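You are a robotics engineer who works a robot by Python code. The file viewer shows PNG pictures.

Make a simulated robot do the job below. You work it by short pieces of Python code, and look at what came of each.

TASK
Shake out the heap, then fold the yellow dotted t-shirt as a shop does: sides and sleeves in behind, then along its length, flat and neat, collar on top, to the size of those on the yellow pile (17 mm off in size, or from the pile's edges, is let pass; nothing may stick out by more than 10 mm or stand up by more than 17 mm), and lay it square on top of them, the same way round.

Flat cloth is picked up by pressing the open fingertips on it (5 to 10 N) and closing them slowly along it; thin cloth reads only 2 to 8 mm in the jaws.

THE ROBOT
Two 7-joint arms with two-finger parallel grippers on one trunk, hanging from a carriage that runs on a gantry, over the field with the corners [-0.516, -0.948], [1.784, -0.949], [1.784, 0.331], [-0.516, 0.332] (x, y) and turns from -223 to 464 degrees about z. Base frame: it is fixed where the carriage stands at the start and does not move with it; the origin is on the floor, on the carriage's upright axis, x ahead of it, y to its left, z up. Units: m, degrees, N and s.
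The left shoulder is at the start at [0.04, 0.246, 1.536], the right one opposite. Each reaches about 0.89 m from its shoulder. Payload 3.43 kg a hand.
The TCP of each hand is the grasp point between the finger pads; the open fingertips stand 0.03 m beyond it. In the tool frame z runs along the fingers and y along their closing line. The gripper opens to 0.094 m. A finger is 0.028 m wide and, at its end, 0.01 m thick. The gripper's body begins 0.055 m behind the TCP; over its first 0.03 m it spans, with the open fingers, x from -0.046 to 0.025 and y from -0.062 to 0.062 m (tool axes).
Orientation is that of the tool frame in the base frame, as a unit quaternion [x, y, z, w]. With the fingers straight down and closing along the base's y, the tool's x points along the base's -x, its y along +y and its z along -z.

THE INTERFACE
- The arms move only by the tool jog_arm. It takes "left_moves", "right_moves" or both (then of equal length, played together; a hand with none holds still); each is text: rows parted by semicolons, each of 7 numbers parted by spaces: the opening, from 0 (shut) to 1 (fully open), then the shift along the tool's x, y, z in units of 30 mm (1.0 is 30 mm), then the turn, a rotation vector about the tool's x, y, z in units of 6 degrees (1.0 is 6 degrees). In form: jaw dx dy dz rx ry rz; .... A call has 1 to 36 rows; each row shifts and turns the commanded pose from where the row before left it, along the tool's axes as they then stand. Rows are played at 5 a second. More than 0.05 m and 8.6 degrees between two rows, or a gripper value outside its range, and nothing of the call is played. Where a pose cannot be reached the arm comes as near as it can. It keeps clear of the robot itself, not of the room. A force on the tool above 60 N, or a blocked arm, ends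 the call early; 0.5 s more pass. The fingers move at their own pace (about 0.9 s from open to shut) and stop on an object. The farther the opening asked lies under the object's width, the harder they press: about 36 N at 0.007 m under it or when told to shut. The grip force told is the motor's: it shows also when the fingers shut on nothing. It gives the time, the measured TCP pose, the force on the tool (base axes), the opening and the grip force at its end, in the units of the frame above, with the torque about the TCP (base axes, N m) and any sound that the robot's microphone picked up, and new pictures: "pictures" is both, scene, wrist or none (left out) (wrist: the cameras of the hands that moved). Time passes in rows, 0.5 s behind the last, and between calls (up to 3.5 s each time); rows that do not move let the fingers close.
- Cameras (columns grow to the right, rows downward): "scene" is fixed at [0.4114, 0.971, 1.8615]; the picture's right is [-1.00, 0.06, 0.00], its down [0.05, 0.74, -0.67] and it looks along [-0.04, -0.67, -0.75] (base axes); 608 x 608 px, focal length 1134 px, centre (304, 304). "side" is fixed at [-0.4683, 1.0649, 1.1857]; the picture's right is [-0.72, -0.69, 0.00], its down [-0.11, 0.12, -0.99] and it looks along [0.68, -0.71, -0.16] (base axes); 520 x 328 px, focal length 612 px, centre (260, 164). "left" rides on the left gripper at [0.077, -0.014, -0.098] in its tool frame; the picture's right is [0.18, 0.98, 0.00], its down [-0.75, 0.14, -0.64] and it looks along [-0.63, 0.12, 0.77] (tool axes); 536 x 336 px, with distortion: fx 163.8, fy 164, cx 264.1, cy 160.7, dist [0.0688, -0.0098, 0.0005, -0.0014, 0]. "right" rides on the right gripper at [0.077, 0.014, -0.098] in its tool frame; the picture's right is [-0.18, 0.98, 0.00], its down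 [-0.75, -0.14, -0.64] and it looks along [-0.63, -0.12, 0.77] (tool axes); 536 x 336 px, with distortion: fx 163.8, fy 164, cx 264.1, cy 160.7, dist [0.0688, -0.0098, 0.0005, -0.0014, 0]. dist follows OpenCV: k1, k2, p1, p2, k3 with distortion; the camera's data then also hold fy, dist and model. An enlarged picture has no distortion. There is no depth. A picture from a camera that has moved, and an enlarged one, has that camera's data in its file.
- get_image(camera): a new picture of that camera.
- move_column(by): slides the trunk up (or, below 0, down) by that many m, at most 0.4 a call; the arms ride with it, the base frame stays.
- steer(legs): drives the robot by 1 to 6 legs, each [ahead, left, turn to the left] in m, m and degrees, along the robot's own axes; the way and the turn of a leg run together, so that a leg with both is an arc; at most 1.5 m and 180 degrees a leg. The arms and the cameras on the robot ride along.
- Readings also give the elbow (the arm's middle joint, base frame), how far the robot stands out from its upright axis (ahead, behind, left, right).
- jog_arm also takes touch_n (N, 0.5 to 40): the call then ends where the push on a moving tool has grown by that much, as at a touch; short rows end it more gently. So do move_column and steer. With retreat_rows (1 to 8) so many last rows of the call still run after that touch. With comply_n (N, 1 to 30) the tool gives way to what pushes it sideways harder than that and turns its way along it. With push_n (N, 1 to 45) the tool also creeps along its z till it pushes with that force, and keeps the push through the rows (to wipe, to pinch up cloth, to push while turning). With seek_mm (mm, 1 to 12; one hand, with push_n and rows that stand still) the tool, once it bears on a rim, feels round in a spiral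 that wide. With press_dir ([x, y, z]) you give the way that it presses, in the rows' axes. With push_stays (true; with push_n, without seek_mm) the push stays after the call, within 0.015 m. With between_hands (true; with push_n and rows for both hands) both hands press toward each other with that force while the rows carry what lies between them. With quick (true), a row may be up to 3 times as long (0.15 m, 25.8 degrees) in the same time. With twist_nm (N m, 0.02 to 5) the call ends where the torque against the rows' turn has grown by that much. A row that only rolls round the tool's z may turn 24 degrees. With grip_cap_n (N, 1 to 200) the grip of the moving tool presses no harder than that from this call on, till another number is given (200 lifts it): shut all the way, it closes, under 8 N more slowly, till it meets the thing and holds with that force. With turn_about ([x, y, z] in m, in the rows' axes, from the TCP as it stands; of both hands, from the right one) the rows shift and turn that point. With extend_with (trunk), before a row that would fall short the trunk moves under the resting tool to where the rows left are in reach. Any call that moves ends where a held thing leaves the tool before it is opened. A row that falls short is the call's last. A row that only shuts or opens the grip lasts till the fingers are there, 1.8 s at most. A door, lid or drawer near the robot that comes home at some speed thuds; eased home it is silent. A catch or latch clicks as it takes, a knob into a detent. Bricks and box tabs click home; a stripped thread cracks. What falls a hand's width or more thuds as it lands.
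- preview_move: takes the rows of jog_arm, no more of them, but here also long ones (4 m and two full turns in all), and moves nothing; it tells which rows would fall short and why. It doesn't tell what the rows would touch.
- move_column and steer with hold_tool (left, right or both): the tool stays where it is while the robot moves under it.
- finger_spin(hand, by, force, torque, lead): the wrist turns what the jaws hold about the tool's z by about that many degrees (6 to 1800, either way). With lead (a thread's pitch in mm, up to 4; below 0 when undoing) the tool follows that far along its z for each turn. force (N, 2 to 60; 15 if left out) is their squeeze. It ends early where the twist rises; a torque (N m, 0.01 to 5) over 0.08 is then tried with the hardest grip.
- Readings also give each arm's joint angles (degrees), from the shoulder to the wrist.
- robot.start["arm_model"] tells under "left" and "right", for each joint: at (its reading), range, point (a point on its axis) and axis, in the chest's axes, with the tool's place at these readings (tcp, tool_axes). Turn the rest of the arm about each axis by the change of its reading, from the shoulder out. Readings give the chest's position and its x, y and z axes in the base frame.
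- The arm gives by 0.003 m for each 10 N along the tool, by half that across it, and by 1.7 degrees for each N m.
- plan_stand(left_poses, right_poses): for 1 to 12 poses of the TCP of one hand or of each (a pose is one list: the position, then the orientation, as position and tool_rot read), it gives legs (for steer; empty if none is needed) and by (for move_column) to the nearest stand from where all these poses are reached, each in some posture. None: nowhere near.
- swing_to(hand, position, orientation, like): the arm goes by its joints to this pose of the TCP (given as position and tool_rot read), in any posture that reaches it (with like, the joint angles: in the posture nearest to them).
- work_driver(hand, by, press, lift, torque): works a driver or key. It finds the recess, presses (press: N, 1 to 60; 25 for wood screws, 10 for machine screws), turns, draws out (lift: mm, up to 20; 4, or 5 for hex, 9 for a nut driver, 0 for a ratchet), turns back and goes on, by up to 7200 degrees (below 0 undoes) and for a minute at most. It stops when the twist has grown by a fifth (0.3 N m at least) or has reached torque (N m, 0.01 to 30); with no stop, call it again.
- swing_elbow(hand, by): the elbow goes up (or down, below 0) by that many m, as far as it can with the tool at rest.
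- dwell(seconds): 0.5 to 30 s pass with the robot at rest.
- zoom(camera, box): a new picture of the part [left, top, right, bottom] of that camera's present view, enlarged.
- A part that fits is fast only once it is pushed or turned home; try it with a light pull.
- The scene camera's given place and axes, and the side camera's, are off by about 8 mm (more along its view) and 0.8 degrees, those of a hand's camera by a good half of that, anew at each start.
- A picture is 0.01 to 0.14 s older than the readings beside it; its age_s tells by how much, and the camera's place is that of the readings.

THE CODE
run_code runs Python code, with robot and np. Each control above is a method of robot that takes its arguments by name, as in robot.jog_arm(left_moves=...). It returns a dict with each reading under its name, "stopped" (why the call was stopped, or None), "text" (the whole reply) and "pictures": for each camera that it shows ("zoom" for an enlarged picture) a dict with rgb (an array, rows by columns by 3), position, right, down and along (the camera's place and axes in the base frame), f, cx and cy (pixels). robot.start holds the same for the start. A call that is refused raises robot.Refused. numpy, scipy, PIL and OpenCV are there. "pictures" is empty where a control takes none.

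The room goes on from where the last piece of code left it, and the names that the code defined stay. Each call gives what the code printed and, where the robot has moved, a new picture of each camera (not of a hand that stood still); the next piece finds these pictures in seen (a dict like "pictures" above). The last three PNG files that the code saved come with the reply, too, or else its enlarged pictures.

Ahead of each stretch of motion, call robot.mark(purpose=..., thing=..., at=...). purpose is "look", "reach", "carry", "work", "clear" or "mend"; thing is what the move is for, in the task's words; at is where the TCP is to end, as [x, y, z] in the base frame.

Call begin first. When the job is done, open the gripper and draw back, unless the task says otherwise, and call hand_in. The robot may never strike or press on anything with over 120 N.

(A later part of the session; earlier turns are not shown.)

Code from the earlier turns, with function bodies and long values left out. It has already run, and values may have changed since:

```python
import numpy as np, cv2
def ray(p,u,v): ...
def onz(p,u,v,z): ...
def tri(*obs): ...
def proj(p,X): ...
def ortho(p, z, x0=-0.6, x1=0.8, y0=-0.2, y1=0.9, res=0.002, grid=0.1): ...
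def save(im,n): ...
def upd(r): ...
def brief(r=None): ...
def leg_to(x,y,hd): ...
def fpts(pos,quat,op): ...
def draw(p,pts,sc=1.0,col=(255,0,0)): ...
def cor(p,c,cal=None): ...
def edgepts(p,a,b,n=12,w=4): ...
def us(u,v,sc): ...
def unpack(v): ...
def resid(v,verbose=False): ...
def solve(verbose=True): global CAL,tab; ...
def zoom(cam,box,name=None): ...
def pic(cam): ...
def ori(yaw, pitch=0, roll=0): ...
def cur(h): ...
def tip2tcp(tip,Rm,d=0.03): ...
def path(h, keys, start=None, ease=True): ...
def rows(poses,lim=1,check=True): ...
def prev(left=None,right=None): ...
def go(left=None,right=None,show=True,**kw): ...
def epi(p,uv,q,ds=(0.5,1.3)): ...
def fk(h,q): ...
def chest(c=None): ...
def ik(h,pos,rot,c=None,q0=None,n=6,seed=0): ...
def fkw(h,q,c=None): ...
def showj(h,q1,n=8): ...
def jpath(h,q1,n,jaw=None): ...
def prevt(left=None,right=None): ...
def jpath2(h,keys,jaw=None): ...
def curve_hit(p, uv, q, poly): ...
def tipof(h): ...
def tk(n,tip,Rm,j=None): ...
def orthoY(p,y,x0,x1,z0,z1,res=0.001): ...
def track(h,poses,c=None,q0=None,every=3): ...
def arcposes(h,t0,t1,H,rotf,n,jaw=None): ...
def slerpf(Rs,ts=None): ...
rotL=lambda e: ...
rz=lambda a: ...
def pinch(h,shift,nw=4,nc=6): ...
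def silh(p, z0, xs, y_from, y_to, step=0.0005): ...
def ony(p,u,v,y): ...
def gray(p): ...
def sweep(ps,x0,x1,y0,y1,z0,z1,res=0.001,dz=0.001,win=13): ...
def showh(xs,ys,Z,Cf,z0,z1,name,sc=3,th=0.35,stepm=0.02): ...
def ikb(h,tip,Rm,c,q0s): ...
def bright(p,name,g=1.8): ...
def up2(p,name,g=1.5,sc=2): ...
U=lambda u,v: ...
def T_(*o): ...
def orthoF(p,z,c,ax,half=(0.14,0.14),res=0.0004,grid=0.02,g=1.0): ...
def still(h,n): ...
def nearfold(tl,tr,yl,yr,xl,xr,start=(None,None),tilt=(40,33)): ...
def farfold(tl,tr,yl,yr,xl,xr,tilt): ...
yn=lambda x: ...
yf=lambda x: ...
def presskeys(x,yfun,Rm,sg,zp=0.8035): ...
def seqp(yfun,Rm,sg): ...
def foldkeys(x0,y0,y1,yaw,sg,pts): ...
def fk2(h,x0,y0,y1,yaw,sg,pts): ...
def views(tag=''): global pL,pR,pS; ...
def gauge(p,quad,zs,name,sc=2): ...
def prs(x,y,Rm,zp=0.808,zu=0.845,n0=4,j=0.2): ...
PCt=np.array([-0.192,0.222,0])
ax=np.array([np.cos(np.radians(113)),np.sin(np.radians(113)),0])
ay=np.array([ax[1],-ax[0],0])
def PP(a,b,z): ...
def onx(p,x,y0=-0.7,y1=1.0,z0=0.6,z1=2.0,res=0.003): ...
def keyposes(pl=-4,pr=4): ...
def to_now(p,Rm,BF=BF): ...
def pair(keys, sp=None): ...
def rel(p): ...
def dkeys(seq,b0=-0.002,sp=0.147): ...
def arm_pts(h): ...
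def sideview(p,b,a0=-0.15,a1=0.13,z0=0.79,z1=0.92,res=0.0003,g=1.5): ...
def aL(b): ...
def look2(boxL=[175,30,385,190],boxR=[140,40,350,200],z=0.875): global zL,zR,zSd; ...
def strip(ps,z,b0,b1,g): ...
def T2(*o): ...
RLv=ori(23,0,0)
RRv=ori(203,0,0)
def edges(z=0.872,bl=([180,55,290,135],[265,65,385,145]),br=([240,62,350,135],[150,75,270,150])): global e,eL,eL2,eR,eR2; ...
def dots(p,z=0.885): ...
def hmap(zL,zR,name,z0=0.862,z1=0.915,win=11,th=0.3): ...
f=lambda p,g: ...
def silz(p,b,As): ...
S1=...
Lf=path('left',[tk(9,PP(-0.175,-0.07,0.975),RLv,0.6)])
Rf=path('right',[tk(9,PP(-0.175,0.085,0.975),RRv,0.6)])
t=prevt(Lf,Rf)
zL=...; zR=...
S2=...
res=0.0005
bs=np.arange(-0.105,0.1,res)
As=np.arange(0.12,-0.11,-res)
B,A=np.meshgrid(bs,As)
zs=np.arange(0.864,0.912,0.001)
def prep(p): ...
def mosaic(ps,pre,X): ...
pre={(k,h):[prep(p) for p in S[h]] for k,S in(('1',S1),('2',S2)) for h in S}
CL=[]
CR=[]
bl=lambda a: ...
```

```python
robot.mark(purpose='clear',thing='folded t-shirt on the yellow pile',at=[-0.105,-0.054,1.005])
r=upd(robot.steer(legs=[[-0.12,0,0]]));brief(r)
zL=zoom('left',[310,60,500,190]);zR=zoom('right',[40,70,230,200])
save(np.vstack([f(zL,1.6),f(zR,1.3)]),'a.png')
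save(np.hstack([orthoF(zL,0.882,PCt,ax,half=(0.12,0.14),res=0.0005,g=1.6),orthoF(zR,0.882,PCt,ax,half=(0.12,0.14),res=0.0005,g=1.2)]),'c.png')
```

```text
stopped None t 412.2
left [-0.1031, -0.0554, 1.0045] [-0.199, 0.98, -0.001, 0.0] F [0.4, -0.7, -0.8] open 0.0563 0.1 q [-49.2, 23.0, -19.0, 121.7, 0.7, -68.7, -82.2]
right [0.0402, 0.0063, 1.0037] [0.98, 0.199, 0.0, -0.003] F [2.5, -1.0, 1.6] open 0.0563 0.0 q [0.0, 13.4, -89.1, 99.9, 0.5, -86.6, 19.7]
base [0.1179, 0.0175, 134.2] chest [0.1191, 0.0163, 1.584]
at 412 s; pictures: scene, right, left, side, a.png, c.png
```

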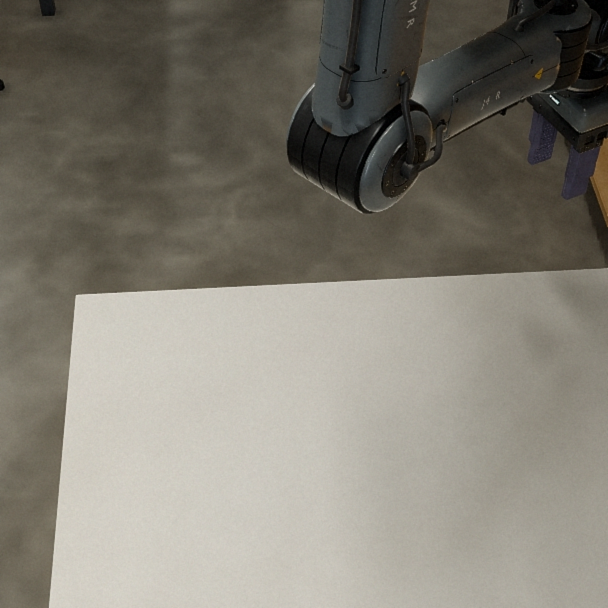

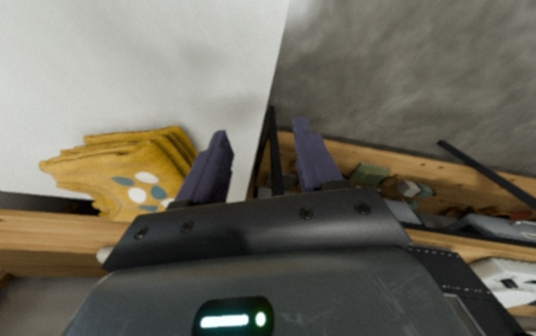

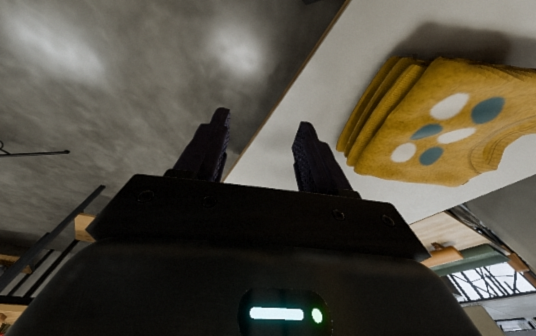

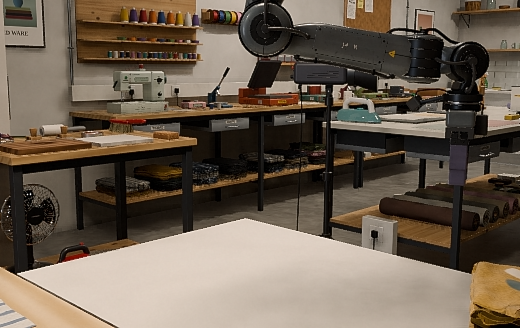

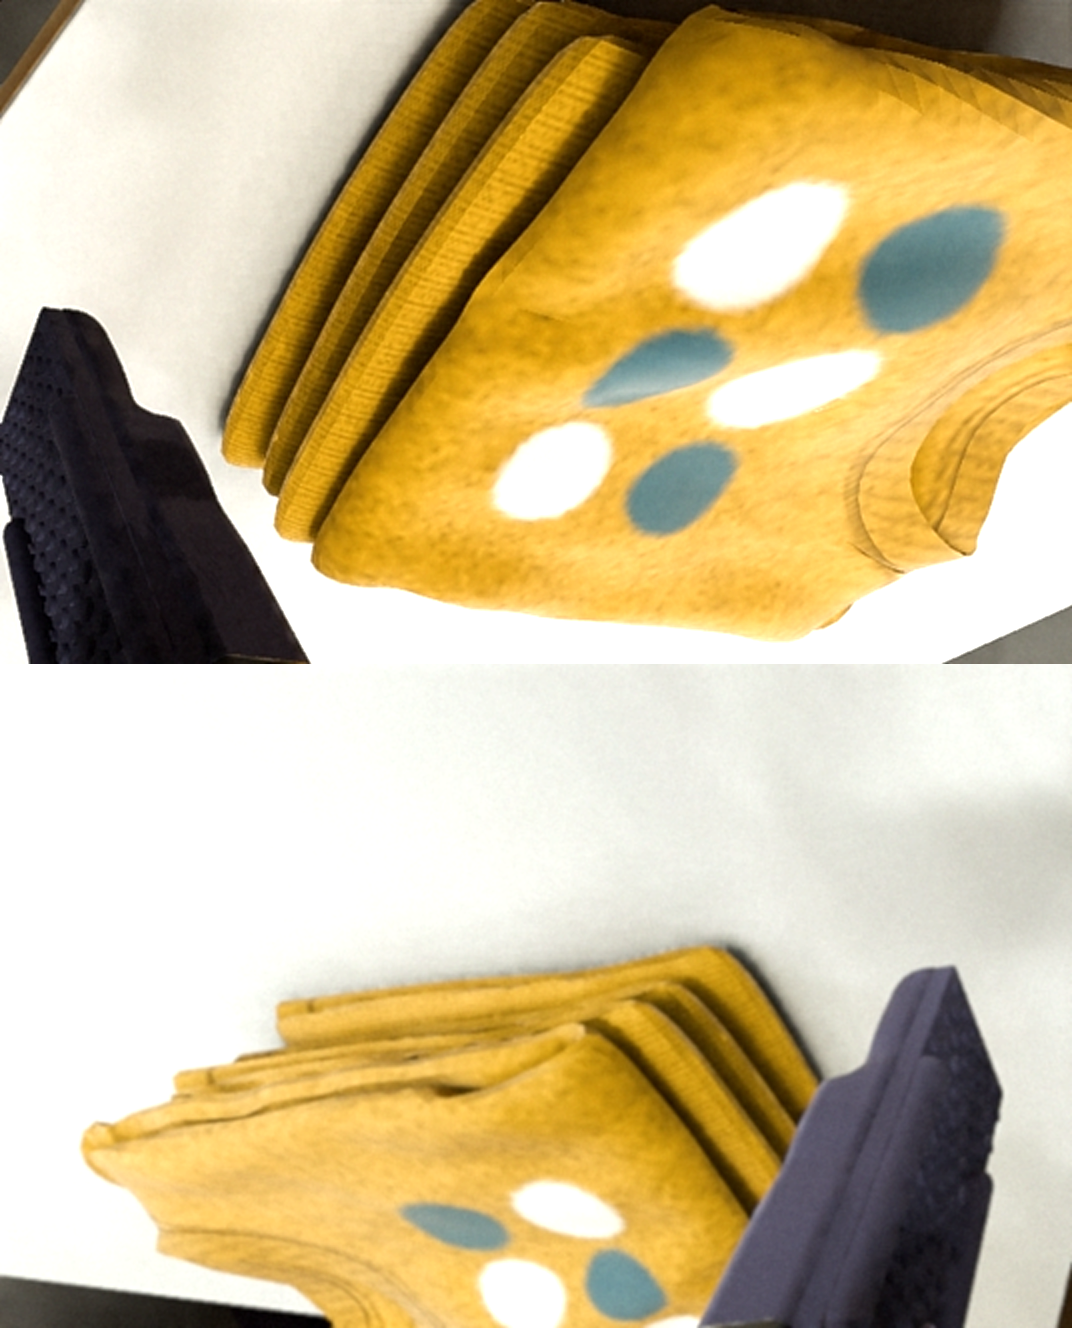

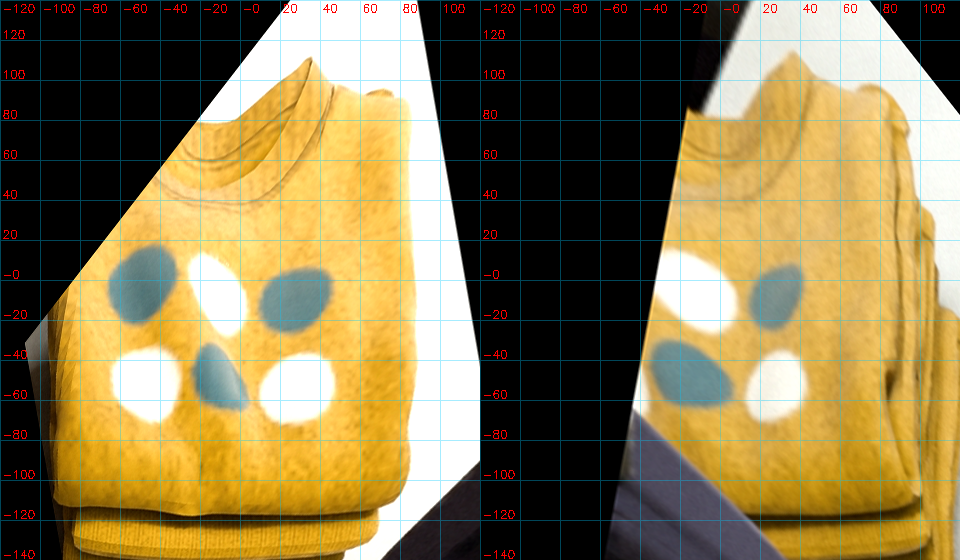

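Request:
hand_in()

```text
Handed in.
```

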